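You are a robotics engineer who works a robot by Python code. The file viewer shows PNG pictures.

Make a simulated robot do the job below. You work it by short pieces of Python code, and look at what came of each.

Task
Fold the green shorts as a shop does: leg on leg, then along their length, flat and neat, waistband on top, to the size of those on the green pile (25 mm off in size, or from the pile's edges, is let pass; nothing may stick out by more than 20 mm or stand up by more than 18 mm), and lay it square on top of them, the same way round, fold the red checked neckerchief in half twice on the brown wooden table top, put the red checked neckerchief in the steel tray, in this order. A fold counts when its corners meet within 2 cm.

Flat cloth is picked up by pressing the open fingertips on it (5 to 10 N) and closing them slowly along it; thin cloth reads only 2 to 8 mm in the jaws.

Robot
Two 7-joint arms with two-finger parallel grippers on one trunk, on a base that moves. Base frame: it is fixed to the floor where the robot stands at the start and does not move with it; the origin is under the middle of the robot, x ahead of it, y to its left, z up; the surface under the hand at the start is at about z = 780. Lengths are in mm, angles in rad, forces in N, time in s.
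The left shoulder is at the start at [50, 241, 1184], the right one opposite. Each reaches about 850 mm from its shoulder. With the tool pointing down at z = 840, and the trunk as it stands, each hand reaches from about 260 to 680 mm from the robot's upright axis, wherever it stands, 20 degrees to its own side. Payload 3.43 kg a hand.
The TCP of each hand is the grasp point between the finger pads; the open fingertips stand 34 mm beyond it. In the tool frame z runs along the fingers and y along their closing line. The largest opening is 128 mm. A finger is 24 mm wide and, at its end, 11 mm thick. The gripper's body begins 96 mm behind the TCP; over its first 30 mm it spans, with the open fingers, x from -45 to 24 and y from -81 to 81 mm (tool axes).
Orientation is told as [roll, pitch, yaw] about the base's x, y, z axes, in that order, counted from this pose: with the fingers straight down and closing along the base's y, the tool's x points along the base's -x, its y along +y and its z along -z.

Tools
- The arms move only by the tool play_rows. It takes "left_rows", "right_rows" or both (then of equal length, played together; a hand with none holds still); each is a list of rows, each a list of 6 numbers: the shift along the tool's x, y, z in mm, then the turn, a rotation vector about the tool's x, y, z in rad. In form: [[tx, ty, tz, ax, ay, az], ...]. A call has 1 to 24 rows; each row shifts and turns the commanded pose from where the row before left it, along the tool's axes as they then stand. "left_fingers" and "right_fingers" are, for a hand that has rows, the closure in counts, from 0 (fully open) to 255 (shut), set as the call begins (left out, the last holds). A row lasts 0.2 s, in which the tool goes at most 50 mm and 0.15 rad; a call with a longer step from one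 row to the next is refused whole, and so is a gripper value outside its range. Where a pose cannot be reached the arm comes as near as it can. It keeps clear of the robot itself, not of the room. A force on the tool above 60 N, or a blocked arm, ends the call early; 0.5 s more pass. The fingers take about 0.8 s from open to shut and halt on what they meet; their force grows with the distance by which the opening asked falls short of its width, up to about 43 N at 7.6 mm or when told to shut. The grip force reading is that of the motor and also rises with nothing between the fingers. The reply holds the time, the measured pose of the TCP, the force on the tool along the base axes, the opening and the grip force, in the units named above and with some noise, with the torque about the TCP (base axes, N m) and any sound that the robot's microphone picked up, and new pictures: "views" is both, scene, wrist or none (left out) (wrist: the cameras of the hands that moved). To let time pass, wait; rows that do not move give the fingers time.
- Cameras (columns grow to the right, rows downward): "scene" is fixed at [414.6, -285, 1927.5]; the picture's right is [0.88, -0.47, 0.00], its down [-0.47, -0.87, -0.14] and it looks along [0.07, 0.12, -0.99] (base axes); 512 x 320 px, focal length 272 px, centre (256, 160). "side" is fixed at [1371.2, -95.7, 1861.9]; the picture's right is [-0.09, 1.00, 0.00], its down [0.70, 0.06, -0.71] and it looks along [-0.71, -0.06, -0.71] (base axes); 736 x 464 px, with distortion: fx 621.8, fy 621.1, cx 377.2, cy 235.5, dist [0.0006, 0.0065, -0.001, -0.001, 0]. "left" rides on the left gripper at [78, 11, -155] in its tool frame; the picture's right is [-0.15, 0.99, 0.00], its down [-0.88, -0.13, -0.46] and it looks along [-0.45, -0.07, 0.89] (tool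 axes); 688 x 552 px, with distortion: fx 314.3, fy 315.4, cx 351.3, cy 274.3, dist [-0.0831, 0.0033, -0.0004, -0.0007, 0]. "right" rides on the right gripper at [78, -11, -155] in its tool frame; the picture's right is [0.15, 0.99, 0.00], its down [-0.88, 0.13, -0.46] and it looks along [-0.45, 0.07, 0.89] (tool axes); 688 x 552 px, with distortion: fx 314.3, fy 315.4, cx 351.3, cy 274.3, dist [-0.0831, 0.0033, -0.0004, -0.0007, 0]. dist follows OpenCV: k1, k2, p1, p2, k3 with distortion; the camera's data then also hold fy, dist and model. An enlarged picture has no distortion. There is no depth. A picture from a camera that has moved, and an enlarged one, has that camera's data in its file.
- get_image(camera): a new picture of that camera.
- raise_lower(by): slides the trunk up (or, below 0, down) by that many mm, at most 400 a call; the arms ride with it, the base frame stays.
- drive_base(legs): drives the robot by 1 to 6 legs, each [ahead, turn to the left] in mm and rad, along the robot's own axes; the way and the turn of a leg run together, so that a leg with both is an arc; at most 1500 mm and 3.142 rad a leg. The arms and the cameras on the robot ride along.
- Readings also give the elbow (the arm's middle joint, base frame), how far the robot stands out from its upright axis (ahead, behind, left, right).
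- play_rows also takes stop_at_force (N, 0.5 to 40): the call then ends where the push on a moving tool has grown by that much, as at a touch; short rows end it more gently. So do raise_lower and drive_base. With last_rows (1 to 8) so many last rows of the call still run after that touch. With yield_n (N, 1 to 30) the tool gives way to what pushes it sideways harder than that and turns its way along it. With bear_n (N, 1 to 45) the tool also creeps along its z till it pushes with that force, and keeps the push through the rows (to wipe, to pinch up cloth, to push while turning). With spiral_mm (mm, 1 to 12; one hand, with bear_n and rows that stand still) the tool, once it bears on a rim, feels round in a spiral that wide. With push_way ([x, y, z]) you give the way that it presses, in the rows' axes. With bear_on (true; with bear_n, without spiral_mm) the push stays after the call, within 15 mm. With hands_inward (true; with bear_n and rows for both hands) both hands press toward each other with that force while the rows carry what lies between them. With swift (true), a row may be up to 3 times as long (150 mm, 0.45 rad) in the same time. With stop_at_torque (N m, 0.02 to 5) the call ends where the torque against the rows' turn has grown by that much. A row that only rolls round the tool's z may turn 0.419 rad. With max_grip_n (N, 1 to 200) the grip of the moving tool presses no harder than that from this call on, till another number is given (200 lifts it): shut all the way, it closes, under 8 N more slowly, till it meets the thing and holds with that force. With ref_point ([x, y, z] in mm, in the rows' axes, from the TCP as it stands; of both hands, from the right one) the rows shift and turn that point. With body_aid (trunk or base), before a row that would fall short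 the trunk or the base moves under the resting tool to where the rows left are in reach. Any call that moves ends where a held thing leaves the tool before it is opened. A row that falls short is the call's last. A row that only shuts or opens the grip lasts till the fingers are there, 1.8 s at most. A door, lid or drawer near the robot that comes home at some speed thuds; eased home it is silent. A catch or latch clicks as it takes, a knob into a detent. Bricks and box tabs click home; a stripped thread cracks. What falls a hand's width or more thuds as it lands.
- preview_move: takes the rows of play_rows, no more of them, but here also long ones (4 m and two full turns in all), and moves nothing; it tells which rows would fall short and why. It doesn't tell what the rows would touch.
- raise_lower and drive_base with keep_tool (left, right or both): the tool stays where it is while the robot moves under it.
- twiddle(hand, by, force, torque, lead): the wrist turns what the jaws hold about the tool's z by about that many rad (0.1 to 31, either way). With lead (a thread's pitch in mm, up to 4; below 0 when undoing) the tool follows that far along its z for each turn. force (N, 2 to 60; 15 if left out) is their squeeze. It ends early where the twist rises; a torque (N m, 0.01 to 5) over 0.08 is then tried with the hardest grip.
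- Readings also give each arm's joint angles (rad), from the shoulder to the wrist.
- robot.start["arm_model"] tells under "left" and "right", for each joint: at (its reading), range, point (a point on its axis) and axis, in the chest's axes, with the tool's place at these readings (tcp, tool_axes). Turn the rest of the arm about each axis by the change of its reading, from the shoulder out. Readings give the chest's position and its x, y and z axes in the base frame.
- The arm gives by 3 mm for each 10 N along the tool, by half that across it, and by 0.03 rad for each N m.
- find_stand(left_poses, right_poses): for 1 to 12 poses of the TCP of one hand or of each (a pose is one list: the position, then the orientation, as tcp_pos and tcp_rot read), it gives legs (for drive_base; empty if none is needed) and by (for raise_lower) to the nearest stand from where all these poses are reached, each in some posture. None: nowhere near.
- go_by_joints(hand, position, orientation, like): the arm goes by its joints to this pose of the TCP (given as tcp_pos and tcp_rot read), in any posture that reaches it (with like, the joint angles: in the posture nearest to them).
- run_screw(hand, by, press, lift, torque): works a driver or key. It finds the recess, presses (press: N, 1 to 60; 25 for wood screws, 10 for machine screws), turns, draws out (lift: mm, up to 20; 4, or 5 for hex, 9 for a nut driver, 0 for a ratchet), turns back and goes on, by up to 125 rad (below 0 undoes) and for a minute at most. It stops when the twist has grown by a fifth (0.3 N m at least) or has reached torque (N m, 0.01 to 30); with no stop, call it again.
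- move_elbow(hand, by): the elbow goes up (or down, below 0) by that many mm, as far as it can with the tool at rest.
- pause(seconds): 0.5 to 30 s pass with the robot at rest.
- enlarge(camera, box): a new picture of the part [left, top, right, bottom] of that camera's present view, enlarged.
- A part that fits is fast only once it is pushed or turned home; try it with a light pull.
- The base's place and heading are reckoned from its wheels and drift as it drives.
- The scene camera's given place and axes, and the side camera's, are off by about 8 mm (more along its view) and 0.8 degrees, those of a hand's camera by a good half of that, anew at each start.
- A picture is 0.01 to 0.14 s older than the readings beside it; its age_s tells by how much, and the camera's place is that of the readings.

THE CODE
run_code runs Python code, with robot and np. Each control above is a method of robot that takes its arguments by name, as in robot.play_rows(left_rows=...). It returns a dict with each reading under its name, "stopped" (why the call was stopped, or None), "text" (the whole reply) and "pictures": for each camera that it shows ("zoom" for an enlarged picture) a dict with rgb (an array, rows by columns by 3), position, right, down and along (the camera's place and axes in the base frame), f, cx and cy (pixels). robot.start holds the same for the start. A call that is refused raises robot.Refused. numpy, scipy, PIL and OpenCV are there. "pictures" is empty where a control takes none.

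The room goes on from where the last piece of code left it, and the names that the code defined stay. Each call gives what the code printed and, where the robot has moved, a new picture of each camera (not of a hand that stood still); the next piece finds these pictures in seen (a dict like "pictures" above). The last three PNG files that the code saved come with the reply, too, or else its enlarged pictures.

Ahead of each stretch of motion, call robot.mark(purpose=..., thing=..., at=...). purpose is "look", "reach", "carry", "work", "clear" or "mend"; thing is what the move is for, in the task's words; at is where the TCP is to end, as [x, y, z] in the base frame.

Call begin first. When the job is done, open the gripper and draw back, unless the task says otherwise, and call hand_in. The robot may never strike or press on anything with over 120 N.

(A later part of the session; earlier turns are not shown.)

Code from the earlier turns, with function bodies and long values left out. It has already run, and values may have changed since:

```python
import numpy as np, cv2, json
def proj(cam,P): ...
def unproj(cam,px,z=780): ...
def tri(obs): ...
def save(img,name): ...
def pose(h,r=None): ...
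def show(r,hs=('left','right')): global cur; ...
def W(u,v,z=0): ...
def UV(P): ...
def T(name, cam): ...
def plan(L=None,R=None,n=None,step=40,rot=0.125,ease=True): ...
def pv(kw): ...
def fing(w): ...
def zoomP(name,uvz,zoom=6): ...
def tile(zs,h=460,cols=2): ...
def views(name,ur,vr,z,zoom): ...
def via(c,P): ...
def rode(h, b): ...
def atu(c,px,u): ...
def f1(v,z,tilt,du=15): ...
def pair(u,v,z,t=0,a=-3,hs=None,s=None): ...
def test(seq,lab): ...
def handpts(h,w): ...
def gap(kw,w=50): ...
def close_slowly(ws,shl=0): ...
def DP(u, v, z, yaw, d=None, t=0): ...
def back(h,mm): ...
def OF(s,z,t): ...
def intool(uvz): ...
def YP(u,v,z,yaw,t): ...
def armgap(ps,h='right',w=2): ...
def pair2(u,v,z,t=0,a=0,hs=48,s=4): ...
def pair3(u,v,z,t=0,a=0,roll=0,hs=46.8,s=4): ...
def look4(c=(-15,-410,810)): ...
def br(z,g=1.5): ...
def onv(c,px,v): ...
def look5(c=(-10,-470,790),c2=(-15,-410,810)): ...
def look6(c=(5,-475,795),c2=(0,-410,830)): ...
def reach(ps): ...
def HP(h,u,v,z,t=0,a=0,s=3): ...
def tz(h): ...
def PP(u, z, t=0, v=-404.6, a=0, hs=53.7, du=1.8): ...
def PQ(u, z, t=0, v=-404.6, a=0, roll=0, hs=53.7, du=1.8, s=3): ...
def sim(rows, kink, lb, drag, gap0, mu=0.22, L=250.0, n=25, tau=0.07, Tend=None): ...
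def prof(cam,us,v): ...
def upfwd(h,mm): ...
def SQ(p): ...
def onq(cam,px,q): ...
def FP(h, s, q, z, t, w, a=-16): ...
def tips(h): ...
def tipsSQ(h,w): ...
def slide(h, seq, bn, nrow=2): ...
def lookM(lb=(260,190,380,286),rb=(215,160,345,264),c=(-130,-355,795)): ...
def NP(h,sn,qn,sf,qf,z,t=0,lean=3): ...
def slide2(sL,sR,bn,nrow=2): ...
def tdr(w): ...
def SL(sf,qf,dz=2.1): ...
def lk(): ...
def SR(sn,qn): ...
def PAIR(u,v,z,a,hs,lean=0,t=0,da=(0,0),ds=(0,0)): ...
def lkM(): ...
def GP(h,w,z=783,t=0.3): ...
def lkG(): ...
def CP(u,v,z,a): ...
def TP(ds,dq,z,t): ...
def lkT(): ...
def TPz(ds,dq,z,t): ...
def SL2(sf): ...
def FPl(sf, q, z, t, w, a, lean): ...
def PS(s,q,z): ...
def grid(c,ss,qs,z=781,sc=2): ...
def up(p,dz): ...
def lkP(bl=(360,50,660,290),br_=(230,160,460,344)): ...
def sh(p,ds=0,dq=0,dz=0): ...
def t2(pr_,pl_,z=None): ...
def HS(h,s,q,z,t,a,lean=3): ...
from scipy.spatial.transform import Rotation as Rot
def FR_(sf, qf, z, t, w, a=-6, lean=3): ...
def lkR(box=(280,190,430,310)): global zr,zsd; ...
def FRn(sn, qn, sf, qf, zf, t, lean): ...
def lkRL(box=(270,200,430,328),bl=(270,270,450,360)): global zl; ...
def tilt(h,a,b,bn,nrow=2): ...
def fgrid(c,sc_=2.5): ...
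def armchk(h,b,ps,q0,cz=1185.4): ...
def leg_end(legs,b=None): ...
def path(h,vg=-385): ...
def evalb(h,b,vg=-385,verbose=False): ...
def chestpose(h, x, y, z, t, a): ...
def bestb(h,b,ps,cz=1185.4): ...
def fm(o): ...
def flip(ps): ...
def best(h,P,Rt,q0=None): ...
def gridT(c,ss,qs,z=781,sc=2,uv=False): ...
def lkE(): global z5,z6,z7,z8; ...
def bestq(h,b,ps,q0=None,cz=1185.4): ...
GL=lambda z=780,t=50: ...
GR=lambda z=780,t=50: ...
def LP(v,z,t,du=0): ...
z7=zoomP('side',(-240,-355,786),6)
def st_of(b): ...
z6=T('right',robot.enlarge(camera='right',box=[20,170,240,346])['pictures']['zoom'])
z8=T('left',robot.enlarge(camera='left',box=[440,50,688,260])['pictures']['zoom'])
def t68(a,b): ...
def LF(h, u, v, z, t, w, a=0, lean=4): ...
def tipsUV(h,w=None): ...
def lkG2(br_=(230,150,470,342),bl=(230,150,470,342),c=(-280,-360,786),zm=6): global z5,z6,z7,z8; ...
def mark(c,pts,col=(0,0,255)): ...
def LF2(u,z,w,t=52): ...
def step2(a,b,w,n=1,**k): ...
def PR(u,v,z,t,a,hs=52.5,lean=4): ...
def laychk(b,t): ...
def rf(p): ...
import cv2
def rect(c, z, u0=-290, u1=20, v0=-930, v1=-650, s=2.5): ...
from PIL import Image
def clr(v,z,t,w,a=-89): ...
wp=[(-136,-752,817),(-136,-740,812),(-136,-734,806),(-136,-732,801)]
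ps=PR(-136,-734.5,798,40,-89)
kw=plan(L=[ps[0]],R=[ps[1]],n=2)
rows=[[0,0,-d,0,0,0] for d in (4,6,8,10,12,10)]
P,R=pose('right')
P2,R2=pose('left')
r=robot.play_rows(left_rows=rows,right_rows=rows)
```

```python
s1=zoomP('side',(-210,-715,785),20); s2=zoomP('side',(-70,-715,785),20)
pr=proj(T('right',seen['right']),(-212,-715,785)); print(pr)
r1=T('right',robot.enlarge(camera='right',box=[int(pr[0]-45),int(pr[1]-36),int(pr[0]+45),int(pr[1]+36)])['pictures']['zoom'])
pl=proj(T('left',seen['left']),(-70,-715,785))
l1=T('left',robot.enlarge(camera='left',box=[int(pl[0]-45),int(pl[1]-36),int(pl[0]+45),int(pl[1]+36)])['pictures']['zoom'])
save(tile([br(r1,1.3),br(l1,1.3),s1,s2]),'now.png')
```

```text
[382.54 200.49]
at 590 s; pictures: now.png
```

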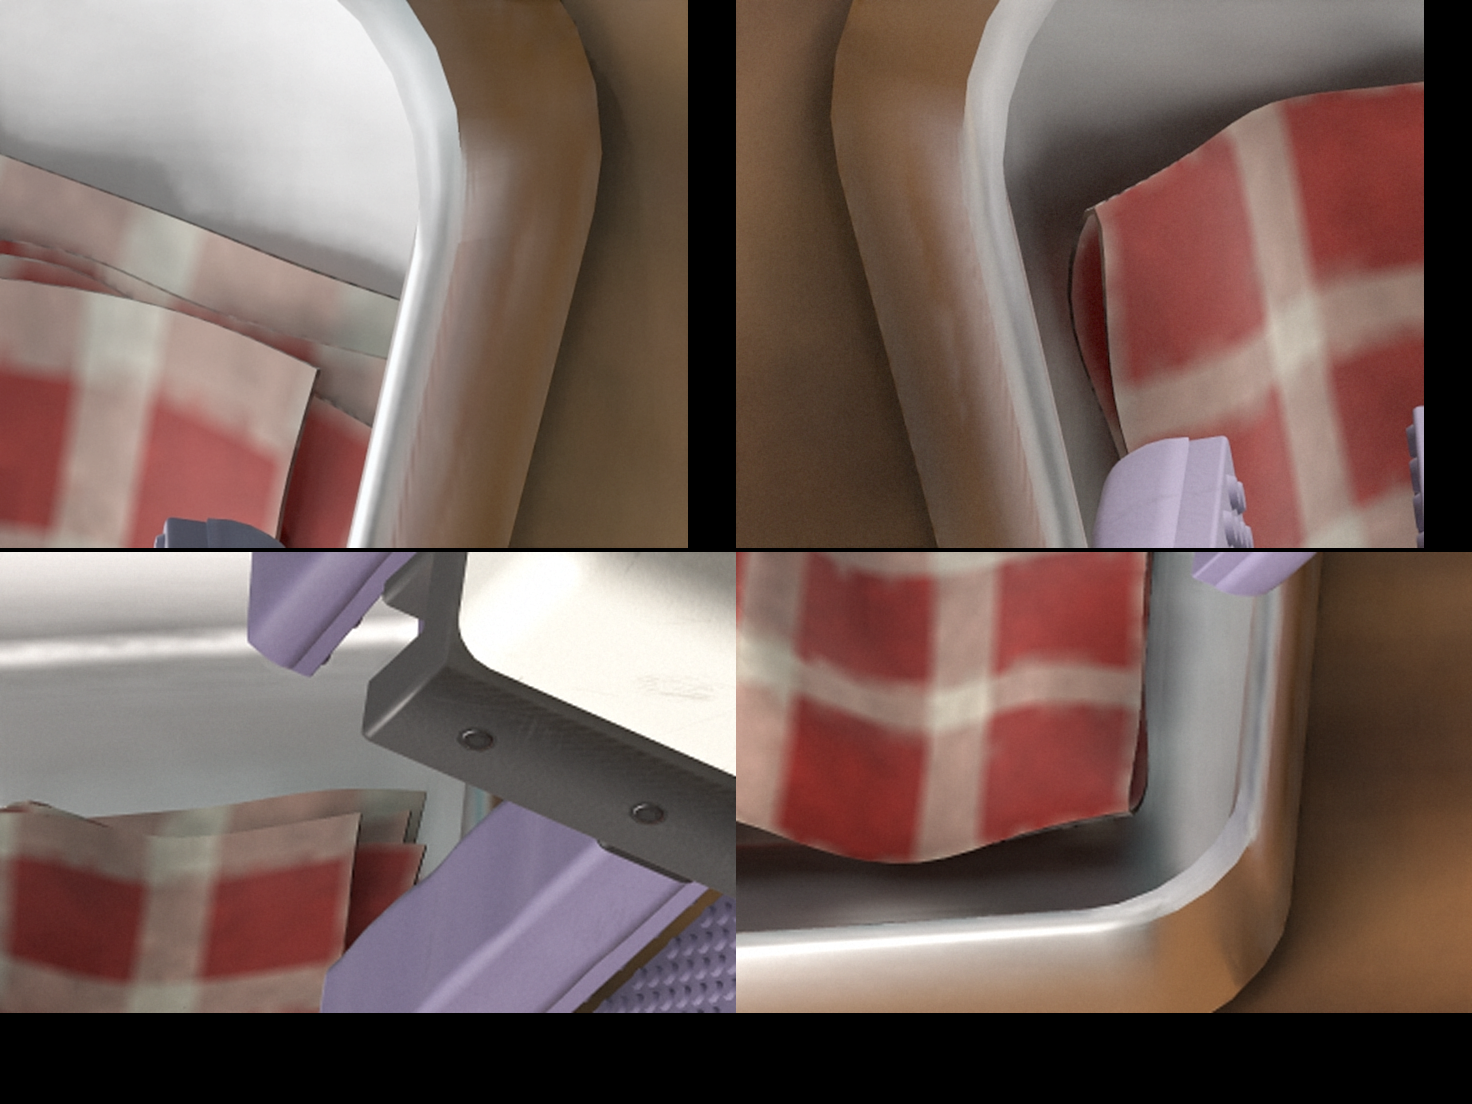

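```python
ctop=tri([(r1,(318,369)),(s1,(360,262))]); print('top',ctop.round(1), proj(r1,ctop),proj(s1,ctop))
def edgez(px,line):
    # corner on side ray whose projection in r1 falls on the given edge line
    (x0,y0),(x1,y1)=line; best=None
    for z in np.arange(776,800,0.25):
        p=unproj(s1,px,z); q=proj(r1,p); d=abs((q[0]-x0)*(y1-y0)-(q[1]-y0)*(x1-x0))/np.hypot(x1-x0,y1-y0)
        if best is None or d<best[0]: best=(d,p)
    return best[1]
c2=edgez((424,294),((315,395),(372,426))); c3=edgez((411,260),((290,338),(386,358))); c4=edgez((426,240),((200,230),(399,299)))
C=np.array([ctop,c2,c3,c4]); print(C.round(1)); print(np.linalg.norm(C[:,None]-C[None],axis=-1).round(1))
print('M',tri([(l1,(1097-736,208)),(s2,(1131-736,812-552))]).round(1))
# ridges, from the wider pictures
print('foldR top',tri([(z6,(113,97)),(z7,(199,659-552))]).round(1),'foldR 2',tri([(z6,(135,57)),(z7,(243,623-552))]).round(1),'centre',tri([(z8,(1314-736,82)),(z7,(117,914-552))]).round(1))
Image.fromarray(np.hstack([rect(z6,788),rect(z8,788)])).save('now.png')
```

```text
top [-203.8 -715.7  787.9] [305.17 362.28] [369.05 266.3 ]
[[-203.8 -715.7  787.9]
 [-199.6 -707.6  786. ]
 [-206.4 -710.1  786. ]
 [-211.9 -708.8  784. ]]
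[[ 0.   9.3  6.4 11.3]
 [ 9.3  0.   7.2 12.6]
 [ 6.4  7.2  0.   6.1]
 [11.3 12.6  6.1  0. ]]
M [ -59.6 -712.1  793.1]
foldR top [-193.1 -839.2  799.9] foldR 2 [-208.7 -825.1  802.4] centre [ -78.4 -851.3  796.7]
at 590 s; pictures: now.png
```

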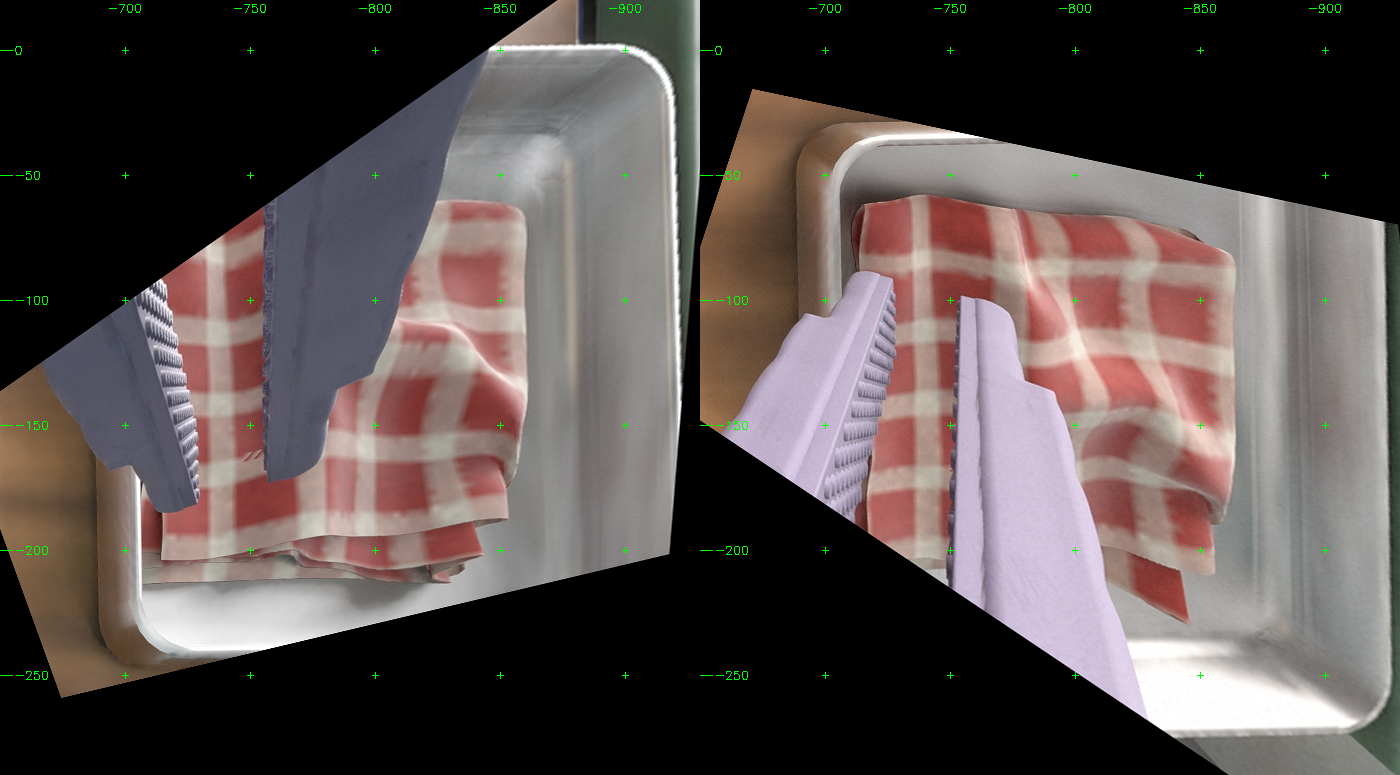

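```python
from scipy.ndimage import gaussian_filter
def warp(c,z,us,vs):
    V,U=np.meshgrid(vs,us); P=np.stack([U,V,np.full_like(U,z)],-1)
    d=P-c['position']; X=d@c['right']; Y=d@c['down']; Z=d@c['along']
    return cv2.remap(np.ascontiguousarray(c['rgb']).astype(np.float32),(c['cx']+c['f']*X/Z).astype(np.float32),(c['cy']+c['f']*Y/Z).astype(np.float32),cv2.INTER_LINEAR)
def red(im): return (im[...,0]-im[...,1])/(im[...,0]+im[...,1]+1)
us=np.arange(-45,-225,-1.); vs=np.arange(-695,-870,-1.); zs_=np.arange(778,816,1.)
def hmap(ca,cb,sg=7):
    S=[]
    for z in zs_:
        A=warp(ca,z,us,vs); B=warp(cb,z,us,vs)
        m=((A[...,2]<A[...,0]+2)&(B[...,2]<B[...,0]+2)).astype(float)
        a=red(A); b=red(B); g=lambda x:gaussian_filter(x*m,sg)/(gaussian_filter(m,sg)+1e-6)
        ma,mb=g(a),g(b); S.append((g(a*b)-ma*mb)/np.sqrt(np.maximum(g(a*a)-ma**2,1e-6)*np.maximum(g(b*b)-mb**2,1e-6))*(gaussian_filter(m,sg)>0.6))
    S=np.array(S); return zs_[S.argmax(0)],S.max(0)
for nm,(ca,cb) in {'right-side':(z6,z7),'left-side':(z8,z7),'left-right':(z8,z6)}.items():
    H,Q=hmap(ca,cb); print(nm); print('     ',' '.join('%4d'%v for v in vs[20::12]))
    for i in range(15,len(us),12): print('%5d'%us[i],' '.join(('%4d'%(H[i,j]-780) if Q[i,j]>0.85 else '   .') for j in range(20,len(vs),12)))
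f1=T('right',robot.enlarge(camera='right',box=[245,150,345,230])['pictures']['zoom']); f2=zoomP('side',(-180,-825,795),14); f3=T('left',robot.enlarge(camera='left',box=[350,200,470,310])['pictures']['zoom']); f4=zoomP('side',(-95,-815,795),14)
save(tile([br(f1,1.3),br(f3,1.3),f2,f4]),'now.png')
```

```text
right-side
      -715 -727 -739 -751 -763 -775 -787 -799 -811 -823 -835 -847 -859
  -60    .    .    .    .    .    .    .    .    .    .    .    .    .
  -72    .    .    .    .    .    .    .    .    .    .    .    .    .
  -84    .    .    .    .    .    .    .    .    .    .    .    .    .
  -96    9    .    .    .    .    .    .    .    .    .    .   16   13
 -108    .    .    .    .    .    .    .    .    .    .   15   16    .
 -120    .    .    .    .    .    .    .    .    .    .    .   17    .
 -132    .    .    .    .    .    .    .    .    .    .    .    .    .
 -144    .    .    .    .    .    .    .    .    .    .    .    .    .
 -156    .    .    .    .    .    .    .    .    .    .    .    .    .
 -168    .    .    .    .    .    .    .    .    .    .    .    .    .
 -180    .    .    .    .   13    .    .    .    .    .    .    .    .
 -192    .    .    .    .    .    .    .    .    .    .    .    .    .
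 -204    .    .    .    .    .    .    .    .    .    .    .    .    4
 -216    .    .    .    .    .    .    .    5    .    .    .    .    .
left-side
      -715 -727 -739 -751 -763 -775 -787 -799 -811 -823 -835 -847 -859
  -60    .    9    7    6    .    .    .    7    7    .    .    .    .
  -72    .    9    8    .    .    .    .    .    .    .   13    .    .
  -84    .    8    7    .    .    .   12   12   14   15   15   17    .
  -96    .    .    7    .    .    .    .   13   13   14   15   16   16
 -108    .    .    6    5    .   21    .   13   13   14   15   16   16
 -120    .    .    3    4    .   21   21    .   18    .    .   17   17
 -132    .    .    3    4    .    .   23   22   21   22   20   18   18
 -144    .    .    6    5    .    .    .    .    .   22   21   19   18
 -156    .    .    6    .    .    .    .    .    .    .    .   22    .
 -168    .    7    6    .    .    .    .   13   13    .    .    .    .
 -180    .    7    6    6    .    .    .    .   12   14   17   18   18
 -192    .    9    6    5    .    .    .    .    .    .   18   18    .
 -204    .    .    5    4    .    .    .    .   11    .   20    .    .
 -216    .    .    .    .    .    .    .    .   14   21   21    .    .
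left-right
      -715 -727 -739 -751 -763 -775 -787 -799 -811 -823 -835 -847 -859
  -60    .    .    .    .    .    .    .    .    .    .    .    .    .
  -72    .    .    .    .    .    .    .    .    .    .    .   18    .
  -84    .    .    .    .    .    .    .    .    .    .    .   18    .
  -96    .    .    .    .    .    .    .    .    .    .    .   18    .
 -108    .    .    .    .    .    .    .    .    .   16    .   17    .
 -120    .    .    .    .    .    .    .    .    .    .    .   17    .
 -132    .    .    .    .    .    .    .    .    .    .    .    .    .
 -144    .    .    .    .    .    .    .    .    .    .    .    .    .
 -156    .    .    .    .    .    .    .    .    .    .    .    .    .
 -168    .    .    .    .    .    .    .    .    .   35    .    .    .
 -180    .    .    .    .    .    .    .    .    .    .    .    .    .
 -192    .    .    .    .    .    .    .    .    .    .    .    .    .
 -204    .    .    .    .    .    .    .    .    .    .    .    .    .
 -216    .    .    .    .    .    .    .    .    .    .    .    .    .
Traceback (most recent call last):
  File "code345", line 19, in <module>
    f1=T('right',robot.enlarge(camera='right',box=[245,150,345,230])['pictures']['zoom']); f2=zoomP('side',(-180,-825,795),14); f3=T('left',robot.enlarge(camera='left',box=[350,200,470,310])['pictures']['zoom']); f4=zoomP('side',(-95,-815,795),14)
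  File "code14", line 22, in T
    c=C(name,cam); c['position']=UVw(c['position'])
TypeError: 'numpy.ndarray' object is not callable
at 590 s; pictures: 2544_zoom.png
```

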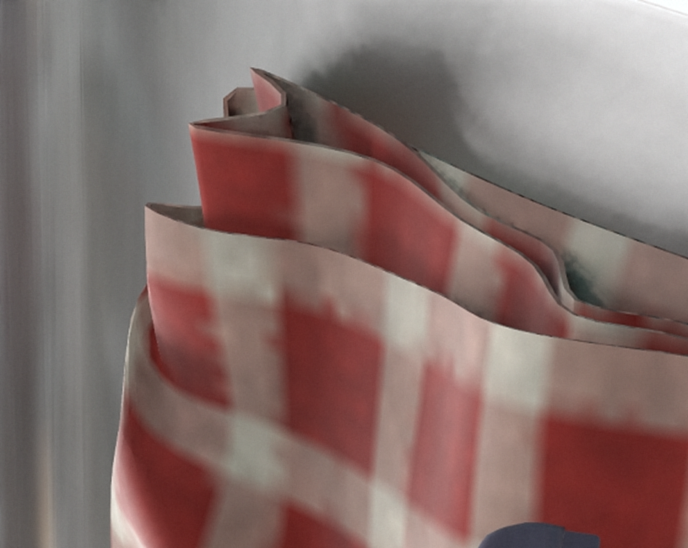

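```python
import linecache,ast
defs=[]
for k in sorted([k for k in linecache.cache if k.startswith('code')],key=lambda s:int(''.join(ch for ch in s if ch.isdigit()) or 0)):
    src=''.join(linecache.getlines(k))
    try: tr_=ast.parse(src)
    except Exception: continue
    for nd in tr_.body:
        if isinstance(nd,ast.FunctionDef) and nd.name in('C','H','Q','S','red','warp','rect','clr'): defs.append((k,nd.name,ast.get_source_segment(src,nd)))
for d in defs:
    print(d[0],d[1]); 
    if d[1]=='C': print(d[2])
```

```text
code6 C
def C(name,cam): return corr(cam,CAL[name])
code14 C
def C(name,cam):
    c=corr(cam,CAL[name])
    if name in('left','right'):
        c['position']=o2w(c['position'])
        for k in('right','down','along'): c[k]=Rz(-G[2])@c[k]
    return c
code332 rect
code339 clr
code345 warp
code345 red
at 590 s; pictures: none, as the robot has not moved
```

```python
exec([d for d in defs if d[1]=='C'][-1][2])
f1=T('right',robot.enlarge(camera='right',box=[240,150,360,246])['pictures']['zoom']); f2=zoomP('side',(-180,-815,795),13); f3=T('left',robot.enlarge(camera='left',box=[330,160,500,310])['pictures']['zoom']); f4=zoomP('side',(-100,-805,795),13)
save(tile([br(f1,1.3),br(f3,1.3),f2,f4]),'now.png')
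```

```text
at 590 s; pictures: now.png
```

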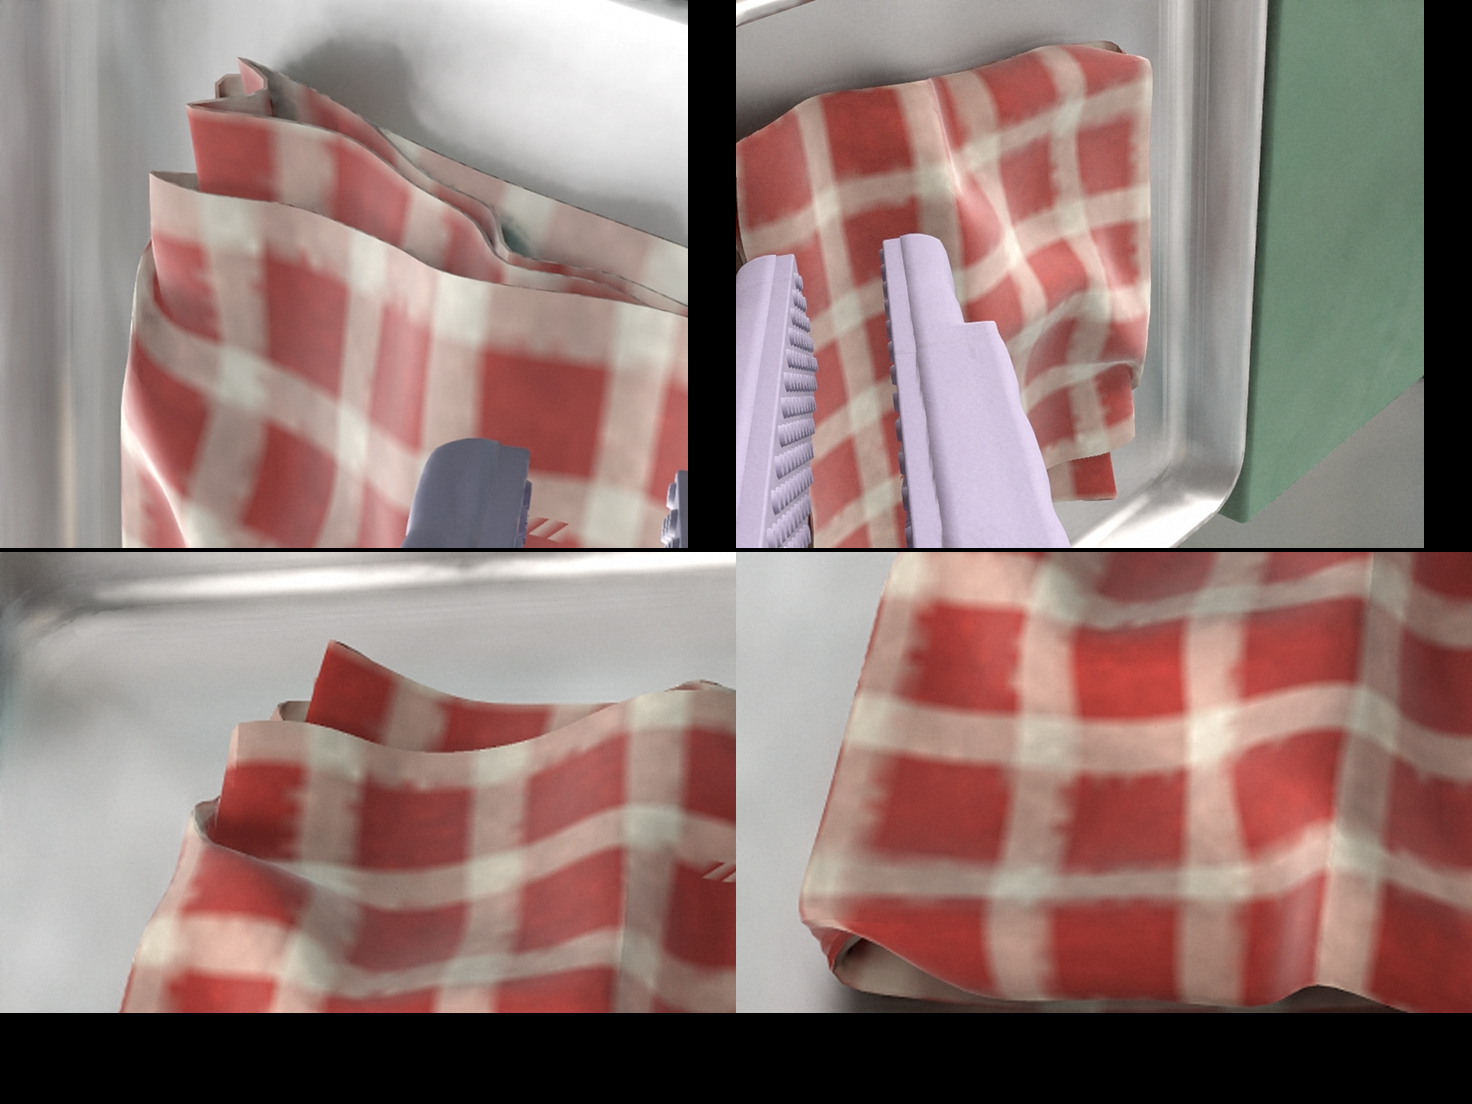

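```python
Lw=[HP('left',-88,-770,838,20,-89,8),HP('left',-95,-824,818,3,-89,10),HP('left',-96,-830,800,0,-89,10),HP('left',-96,-830,790,0,-89,10)]
Rw=[HP('right',-190,-766,838,20,-89,2),HP('right',-187,-817,818,3,-89,0),HP('right',-187,-822,800,0,-89,0),HP('right',-187,-822,790,0,-89,0)]
kw=plan(L=Lw,R=Rw,n=12); pv(kw); print(gap(kw,15))
for h in('left','right'):
    P,R=pose(h); tr=[]
    for row in kw[h+'_rows']:
        row=np.array(row); P=P+R@row[:3]; R=R@Rot.from_rotvec(row[3:]).as_matrix()
        Q_=np.array([UV(x) for x in handpts(h,15)@R.T+P]); tr.append(list(UV(P+34*R[:,2]).round(0))+[Q_[:,2].min().round()])
    print(np.array(tr).T)
```

```text
preview 12 rows 16.9 0.073 left hand would fall short: row 9, 10, 11, 12 (row 9: the arm would meet the robot's body; short by 15.0 mm and 0.07 rad; no clear posture reaches the last pose from here; it does with the tool turned by [-0.506, -0.087, 0.087] rad about the base axes; with body_aid the robot looks for a place from which the rows are in reach)
[39. 38. 37. 36. 34. 33. 30. 28. 25. 24. 22. 22.]
[[ -81.  -82.  -83.  -85.  -87.  -88.  -90.  -92.  -93.  -95.  -96.  -96.]
 [-710. -721. -733. -746. -760. -773. -788. -802. -814. -823. -830. -830.]
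 [ 838.  839.  839.  839.  839.  838.  835.  831.  825.  819.  805.  790.]
 [ 826.  828.  829.  830.  830.  830.  829.  826.  821.  816.  802.  788.]]
[[-192. -192. -191. -191. -190. -190. -189. -188. -187. -187. -187. -187.]
 [-712. -722. -733. -745. -757. -770. -783. -797. -808. -816. -822. -822.]
 [ 838.  839.  840.  839.  839.  838.  835.  831.  825.  819.  805.  790.]
 [ 826.  828.  830.  830.  831.  831.  830.  827.  823.  818.  804.  790.]]
at 590 s; pictures: scene, side
```

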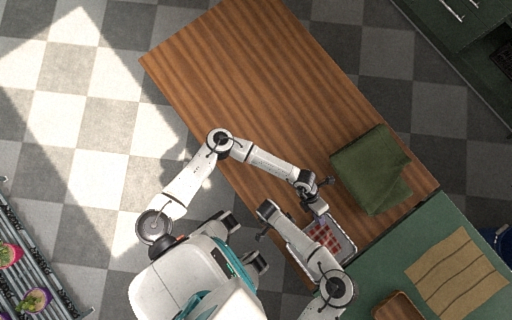

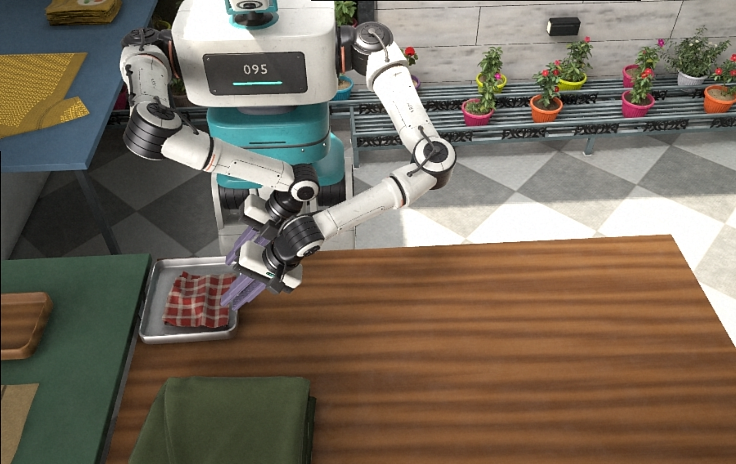

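```python
def mk(tl,ll,tr_,lr,al=-89,n=12):
    Lw=[HP('left',-88,-775,836,(40+tl)/2,(al-89)/2,(4+ll)/2),HP('left',-95,-832,818,tl+1,al,ll),HP('left',-96,-843,804,tl,al,ll),HP('left',-96,-845,795,tl,al,ll)]
    Rw=[HP('right',-190,-766,836,(40+tr_)/2,-89,2),HP('right',-187,-817,818,tr_+2,-89,lr),HP('right',-187,-822,800,tr_,-89,lr),HP('right',-187,-822,790,tr_,-89,lr)]
    return plan(L=Lw,R=Rw,n=n)
for a_ in [(10,10,0,0),(15,10,0,0),(20,10,0,0),(25,8,0,0),(30,8,0,0),(10,10,0,0,-75),(0,10,0,0,-60),(0,10,0,0,-45)]:
    k_=mk(*a_); print(a_,end=' '); pv(k_); print('   gap',gap(k_,15).min())
```

```text
(10, 10, 0, 0) preview 12 rows 16.7 0.074 left hand would fall short: row 9, 10, 11, 12 (row 9: the arm would meet the robot's body; short by 7.0 mm and 0.035 rad; no clear posture reaches the last pose from here; it does with the tool turned by [-0.506, -0.07, 0.087] rad about the base axes; with body_aid the robot looks for a place from which the rows are in reach)
   gap 22.0
(15, 10, 0, 0) preview 12 rows 17.5 0.074 left hand would fall short: row 10, 11, 12 (row 10: the arm would meet the robot's body; short by 11.0 mm and 0.035 rad; no clear posture reaches the last pose from here; it does with the tool turned by [-0.506, -0.052, 0.087] rad about the base axes; with body_aid the robot looks for a place from which the rows are in reach)
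   gap 22.0
(20, 10, 0, 0) preview 12 rows 17.3 0.074 left hand would fall short: row 11, 12 (row 11: the arm would meet the robot's body; short by 10.0 mm and 0.017 rad; the last pose is in reach with the trunk moved by -100.0 mm; with body_aid the robot looks for a place from which the rows are in reach)
   gap 22.0
(25, 8, 0, 0) preview 12 rows 17.1 0.074 every row is in reach
   gap 17.0
(30, 8, 0, 0) preview 12 rows 16.8 0.074 every row is in reach
   gap 17.0
(10, 10, 0, 0, -75) preview 12 rows 16.5 0.074 left hand would fall short: row 10, 11, 12 (row 10: the arm would meet the robot's body; short by 10.0 mm and 0.035 rad; no clear posture reaches the last pose from here; it does with the tool turned by [-0.244, -0.087, 0.052] rad about the base axes; with body_aid the robot looks for a place from which the rows are in reach)
   gap 12.0
(0, 10, 0, 0, -60) preview 12 rows 18.4 0.089 left hand would fall short: row 9, 10, 11, 12 (row 9: the arm would meet the robot's body; short by 7.0 mm and 0.035 rad; no clear posture reaches the last pose from here; with body_aid the robot looks for a place from which the rows are in reach)
   gap 10.0
(0, 10, 0, 0, -45) preview 12 rows 22.1 0.106 left hand would fall short: row 10, 11, 12 (row 10: the arm would meet the robot's body; short by 12.0 mm and 0.087 rad; no clear posture reaches the last pose from here; it does with the tool turned by [-0.524, -0.07, 0.07] rad about the base axes; with body_aid the robot looks for a place from which the rows are in reach)
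   gap 2.0
at 590 s; pictures: scene, side
```

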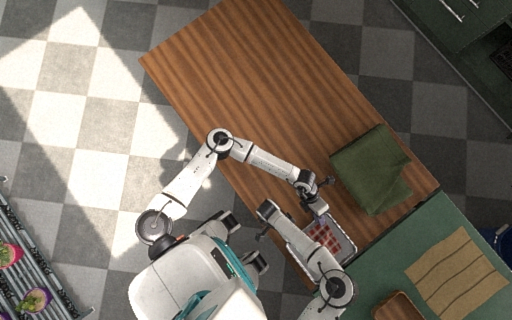

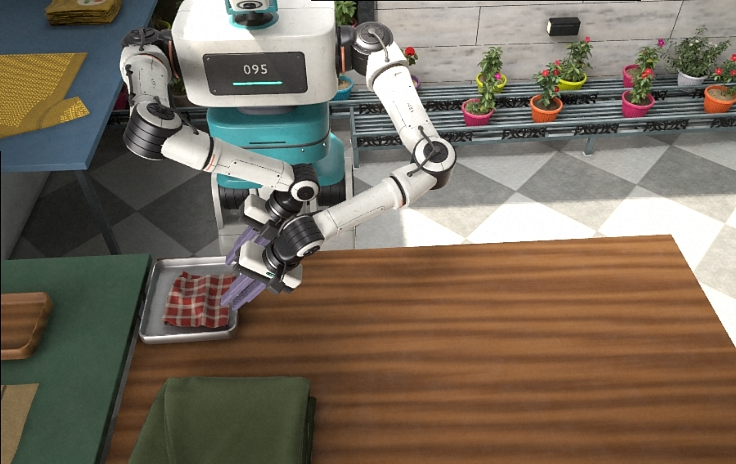

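```python
Lw=[HP('left',-87,-778,836,34,-89,6),HP('left',-94,-838,822,29,-89,9),HP('left',-96,-850,809,28,-89,9),HP('left',-96,-851,799,28,-89,9)]
Rw=[HP('right',-190,-766,836,20,-89,2),HP('right',-187,-817,817,2,-89,0),HP('right',-187,-822,801,0,-89,0),HP('right',-187,-822,789,0,-89,0)]
kw=plan(L=Lw,R=Rw,n=12); pv(kw); g_=gap(kw,15); print(g_)
for h,p in(('left',Lw[-1]),('right',Rw[-1])):
    Q_=np.array([UV(x) for x in handpts(h,15)@p[1].T+p[0]]); print(h,Q_[Q_[:,2].argmin()].round(1),'v min below rim',Q_[Q_[:,2]<810][:,1].min().round())
t_=robot.preview_move(**kw)['text']
if 'every row is in reach' in t_ and g_.min()>15:
    robot.mark(purpose='reach',thing='red checked neckerchief',at=[float(x) for x in Rw[-1][0]])
    r=robot.play_rows(**kw); show(r)
    lkG2((250,150,450,310),(250,150,450,310),(-137,-790,790),6)
```

```text
preview 12 rows 17.4 0.074 every row is in reach
[39. 37. 35. 33. 31. 29. 27. 25. 23. 21. 20. 20.]
left [ -84.4 -835.3  788.7] v min below rim -868.0
right [-174.7 -840.3  789. ] v min below rim -841.0
t 592.9 stopped None base [142.3, -470.1, 0.121] chest z 1187.4
  left tip uvz [ -96.9 -850.8  799.6] zaxis [-0.15 -0.47 -0.87] F [-1.7 -1.3  1.7] w 15.0 g 0.1 q [ 1.24 -0.23 -1.58  0.84 -1.46  1.06  0.95]
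  right tip uvz [-186.7 -821.3  788.5] zaxis [-0.01  0.   -1.  ] F [ 0.9 -1.8  1.8] w 15.2 g 0.0 q [ 1.67  0.81 -2.15  2.11 -1.78  1.1  -1.85]
at 593 s; pictures: scene, right, left, side, now.png
```

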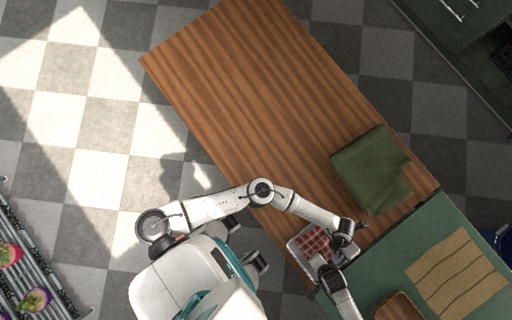

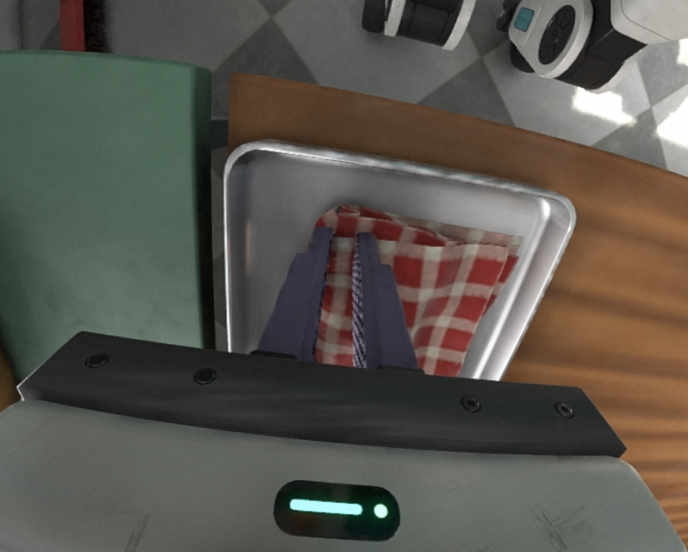

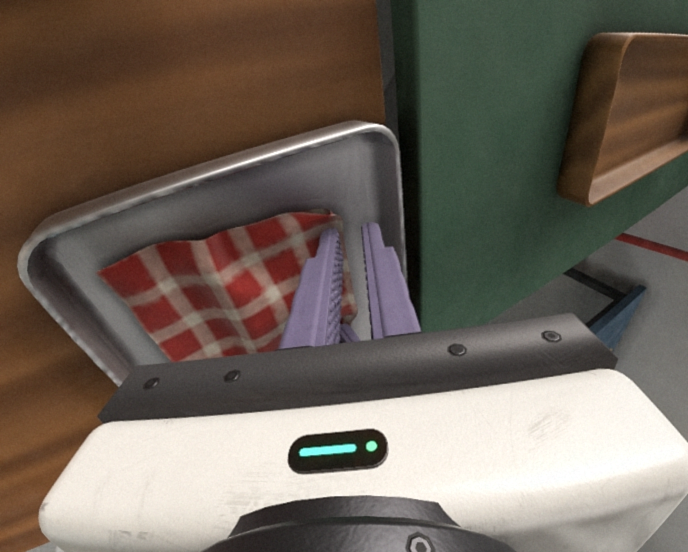

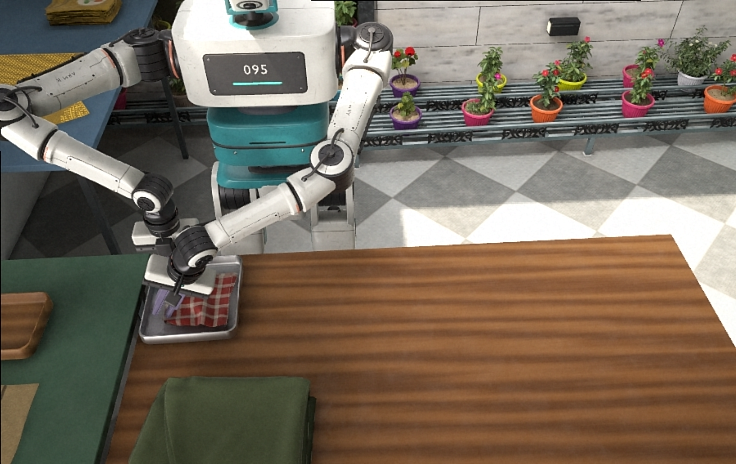

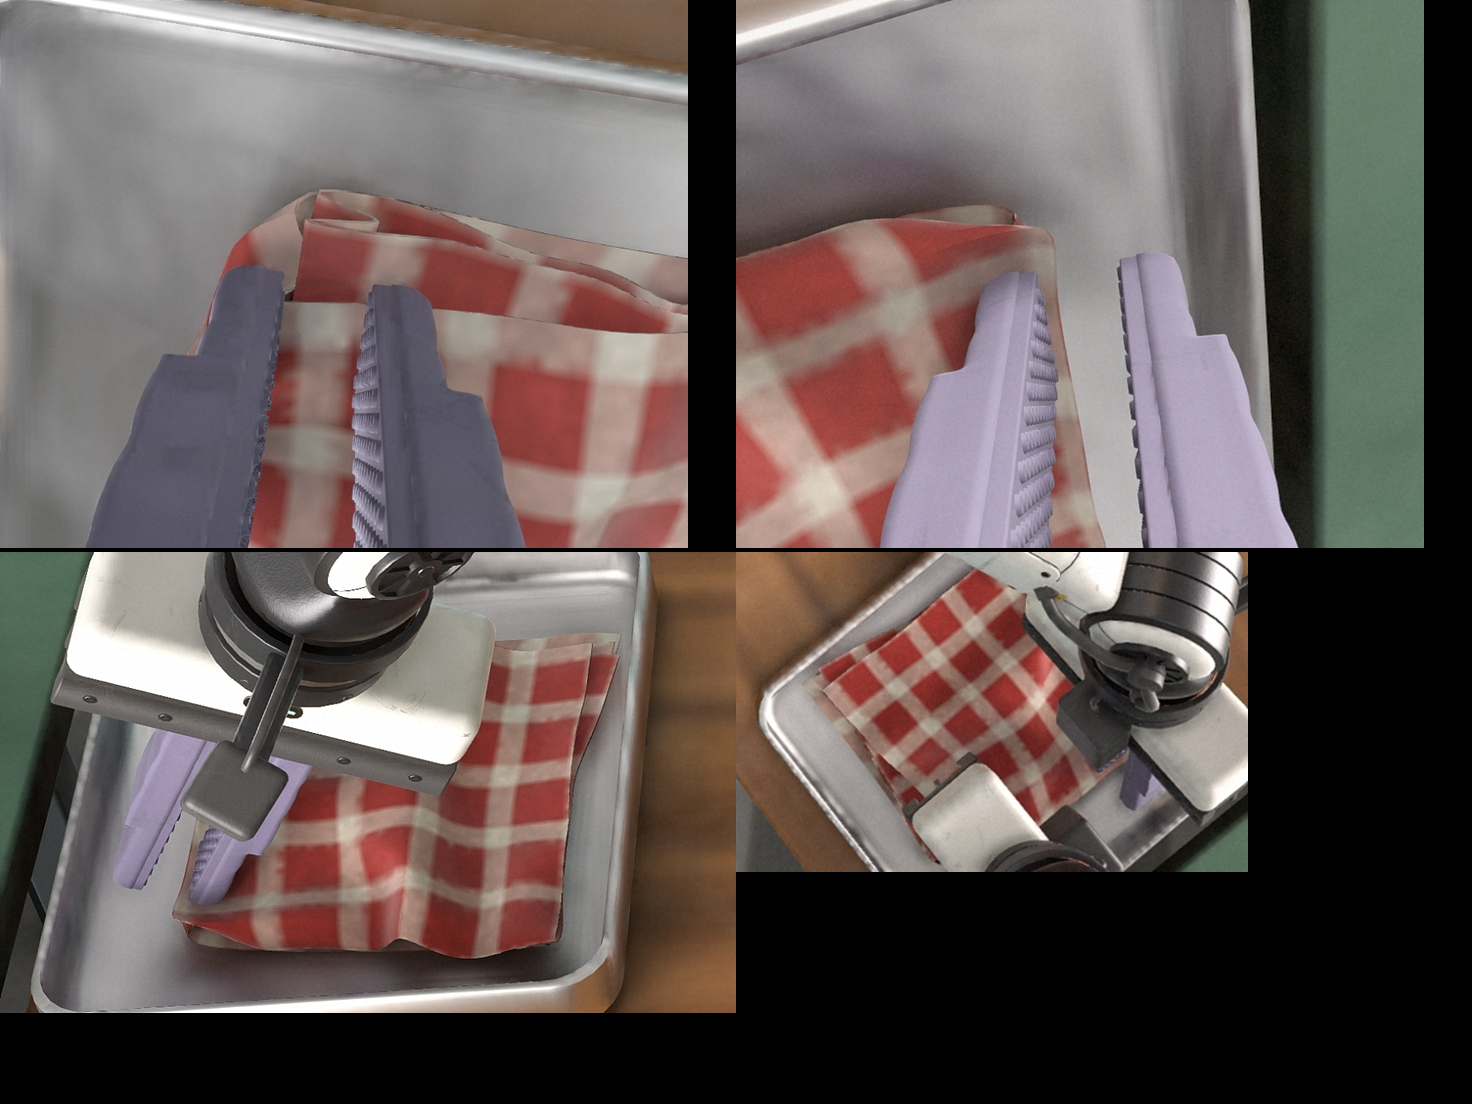

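```python
def tvec(h,du,dv=0,dz=0):
    P,R=pose(h); d=W(du,dv,780+dz)-W(0,0,780); return list(R.T@d)+[0,0,0]
Z6=[0.]*6
Lr=[Z6]*3+[tvec('left',s) for s in (2,3,3,3,1)]+[Z6]
Rr=[Z6]*3+[tvec('right',-s) for s in (2,3.5,3.5,3.5,1.5)]+[Z6]
robot.mark(purpose='work',thing='red checked neckerchief',at=[float(x) for x in HP('right',-201,-822,785,0,-89,0)[0]])
r=robot.play_rows(left_rows=Lr,right_rows=Rr,bear_n=7); show(r); print(r['text'][-400:])
lkG2((250,150,530,374),(130,150,410,374),(-137,-790,790),6)
```

```text
t 594.9 stopped None base [142.3, -470.1, 0.121] chest z 1187.5
  left tip uvz [ -88.5 -855.4  796.5] zaxis [-0.16 -0.47 -0.87] F [-6.7 -1.8  9.7] w 14.6 g 0.1 q [ 1.23 -0.28 -1.57  0.72 -1.43  1.07  0.87]
  right tip uvz [-198.5 -820.6  786.7] zaxis [ 0.  0. -1.] F [ 5.2 -0.7  6.2] w 15.2 g 0.9 q [ 1.66  0.83 -2.16  2.16 -1.83  1.1  -1.8 ]
.0, 1196.0]
left joints allow a turn about the tool's z of: [3.84, -2.094]
right joints allow a turn about the tool's z of: [4.887, -1.222]
trunk travel left (down, up): [-356.0, 45.0]
robot x, y, heading: [142.3, -470.1, 0.121]
stands out: [580.0, 280.0, 300.0, 530.0]
chest position: [137.3, -467.6, 1187.5]
chest axes: [[0.9923, 0.1238, 0.0011], [-0.1238, 0.9923, -0.0005], [-0.0011, 0.0004, 1.0]]
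at 595 s; pictures: scene, right, left, side, now.png
```

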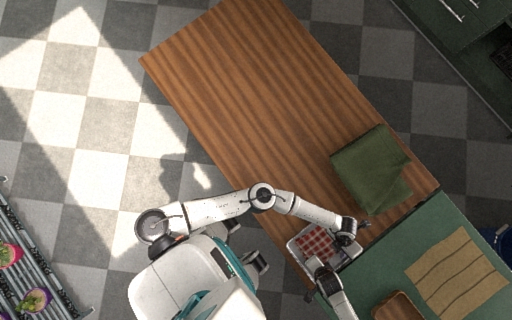

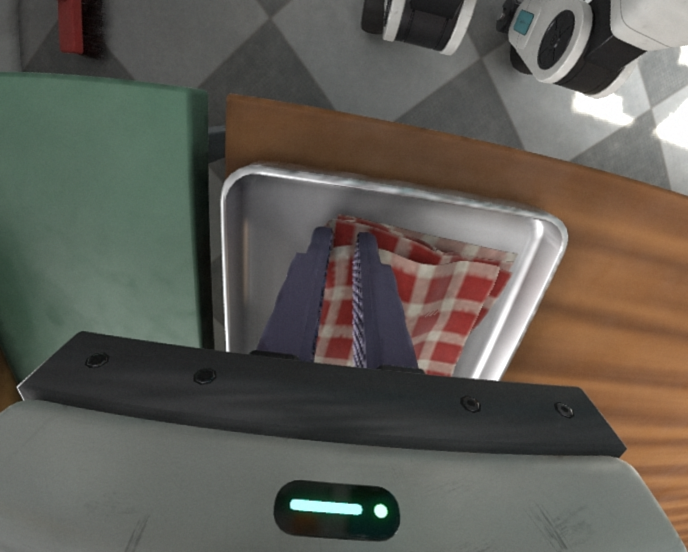

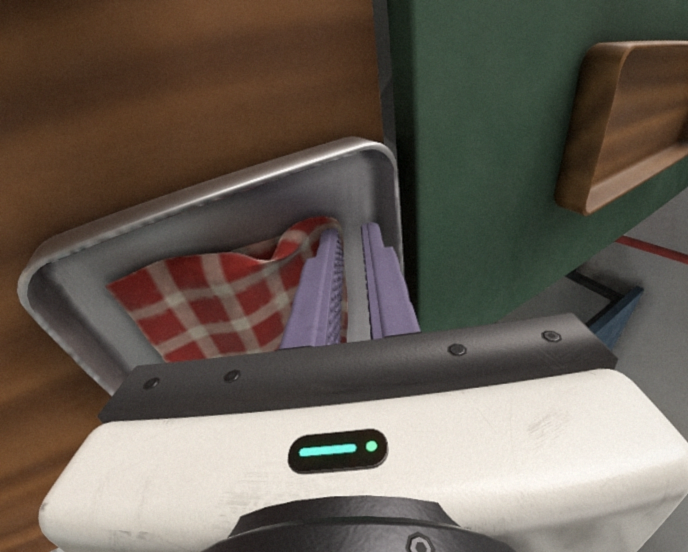

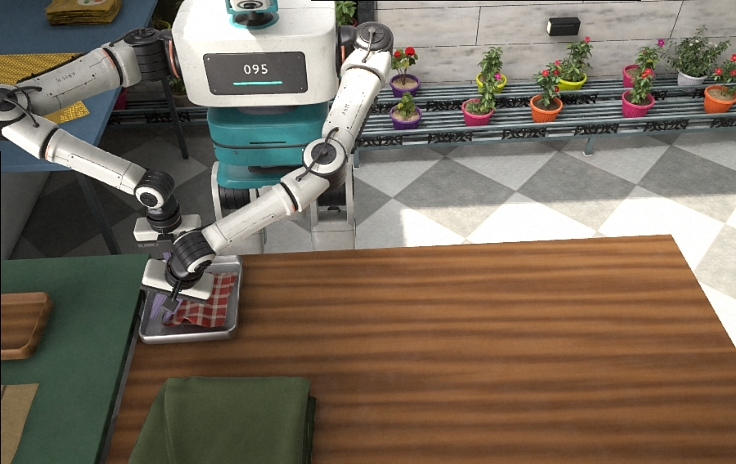

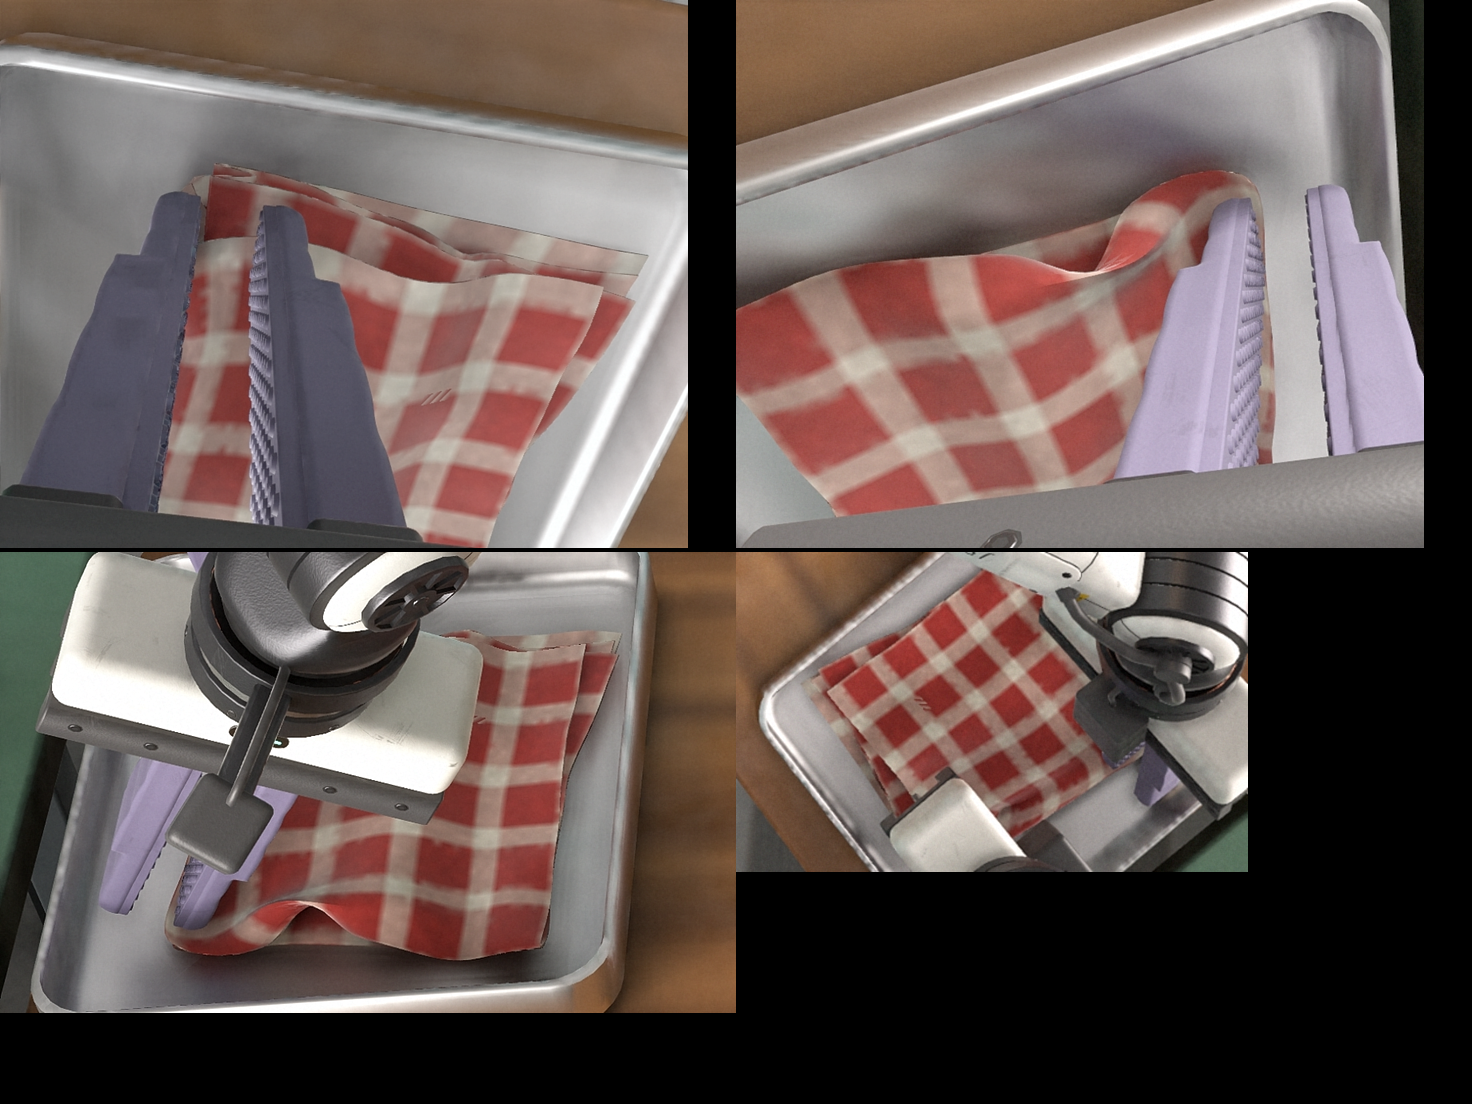

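```python
Lr=[tvec('left',0,0,s) for s in (5,9,13,14,10)]
Rr=[tvec('right',0,0,s) for s in (5,9,13,14,10)]
robot.mark(purpose='clear',thing='red checked neckerchief',at=[float(x) for x in pose('right')[0]+[0,0,51]])
r=robot.play_rows(left_rows=Lr,right_rows=Rr); show(r)
lkG2((270,150,510,342),(140,130,380,322),(-137,-790,790),6)
```

```text
t 596.4 stopped None base [142.3, -470.1, 0.121] chest z 1187.4
  left tip uvz [ -85.2 -854.8  843.3] zaxis [-0.15 -0.47 -0.87] F [-0.9 -1.  -0.5] w 15.0 g 0.1 q [ 1.32 -0.24 -1.54  0.83 -1.42  1.12  0.97]
  right tip uvz [-201.4 -822.   834.8] zaxis [-0.01  0.   -1.  ] F [ 0.5 -2.6 -1. ] w 15.2 g 0.1 q [ 1.76  0.88 -2.1   2.23 -1.7   1.19 -1.84]
at 596 s; pictures: scene, right, left, side, now.png
```

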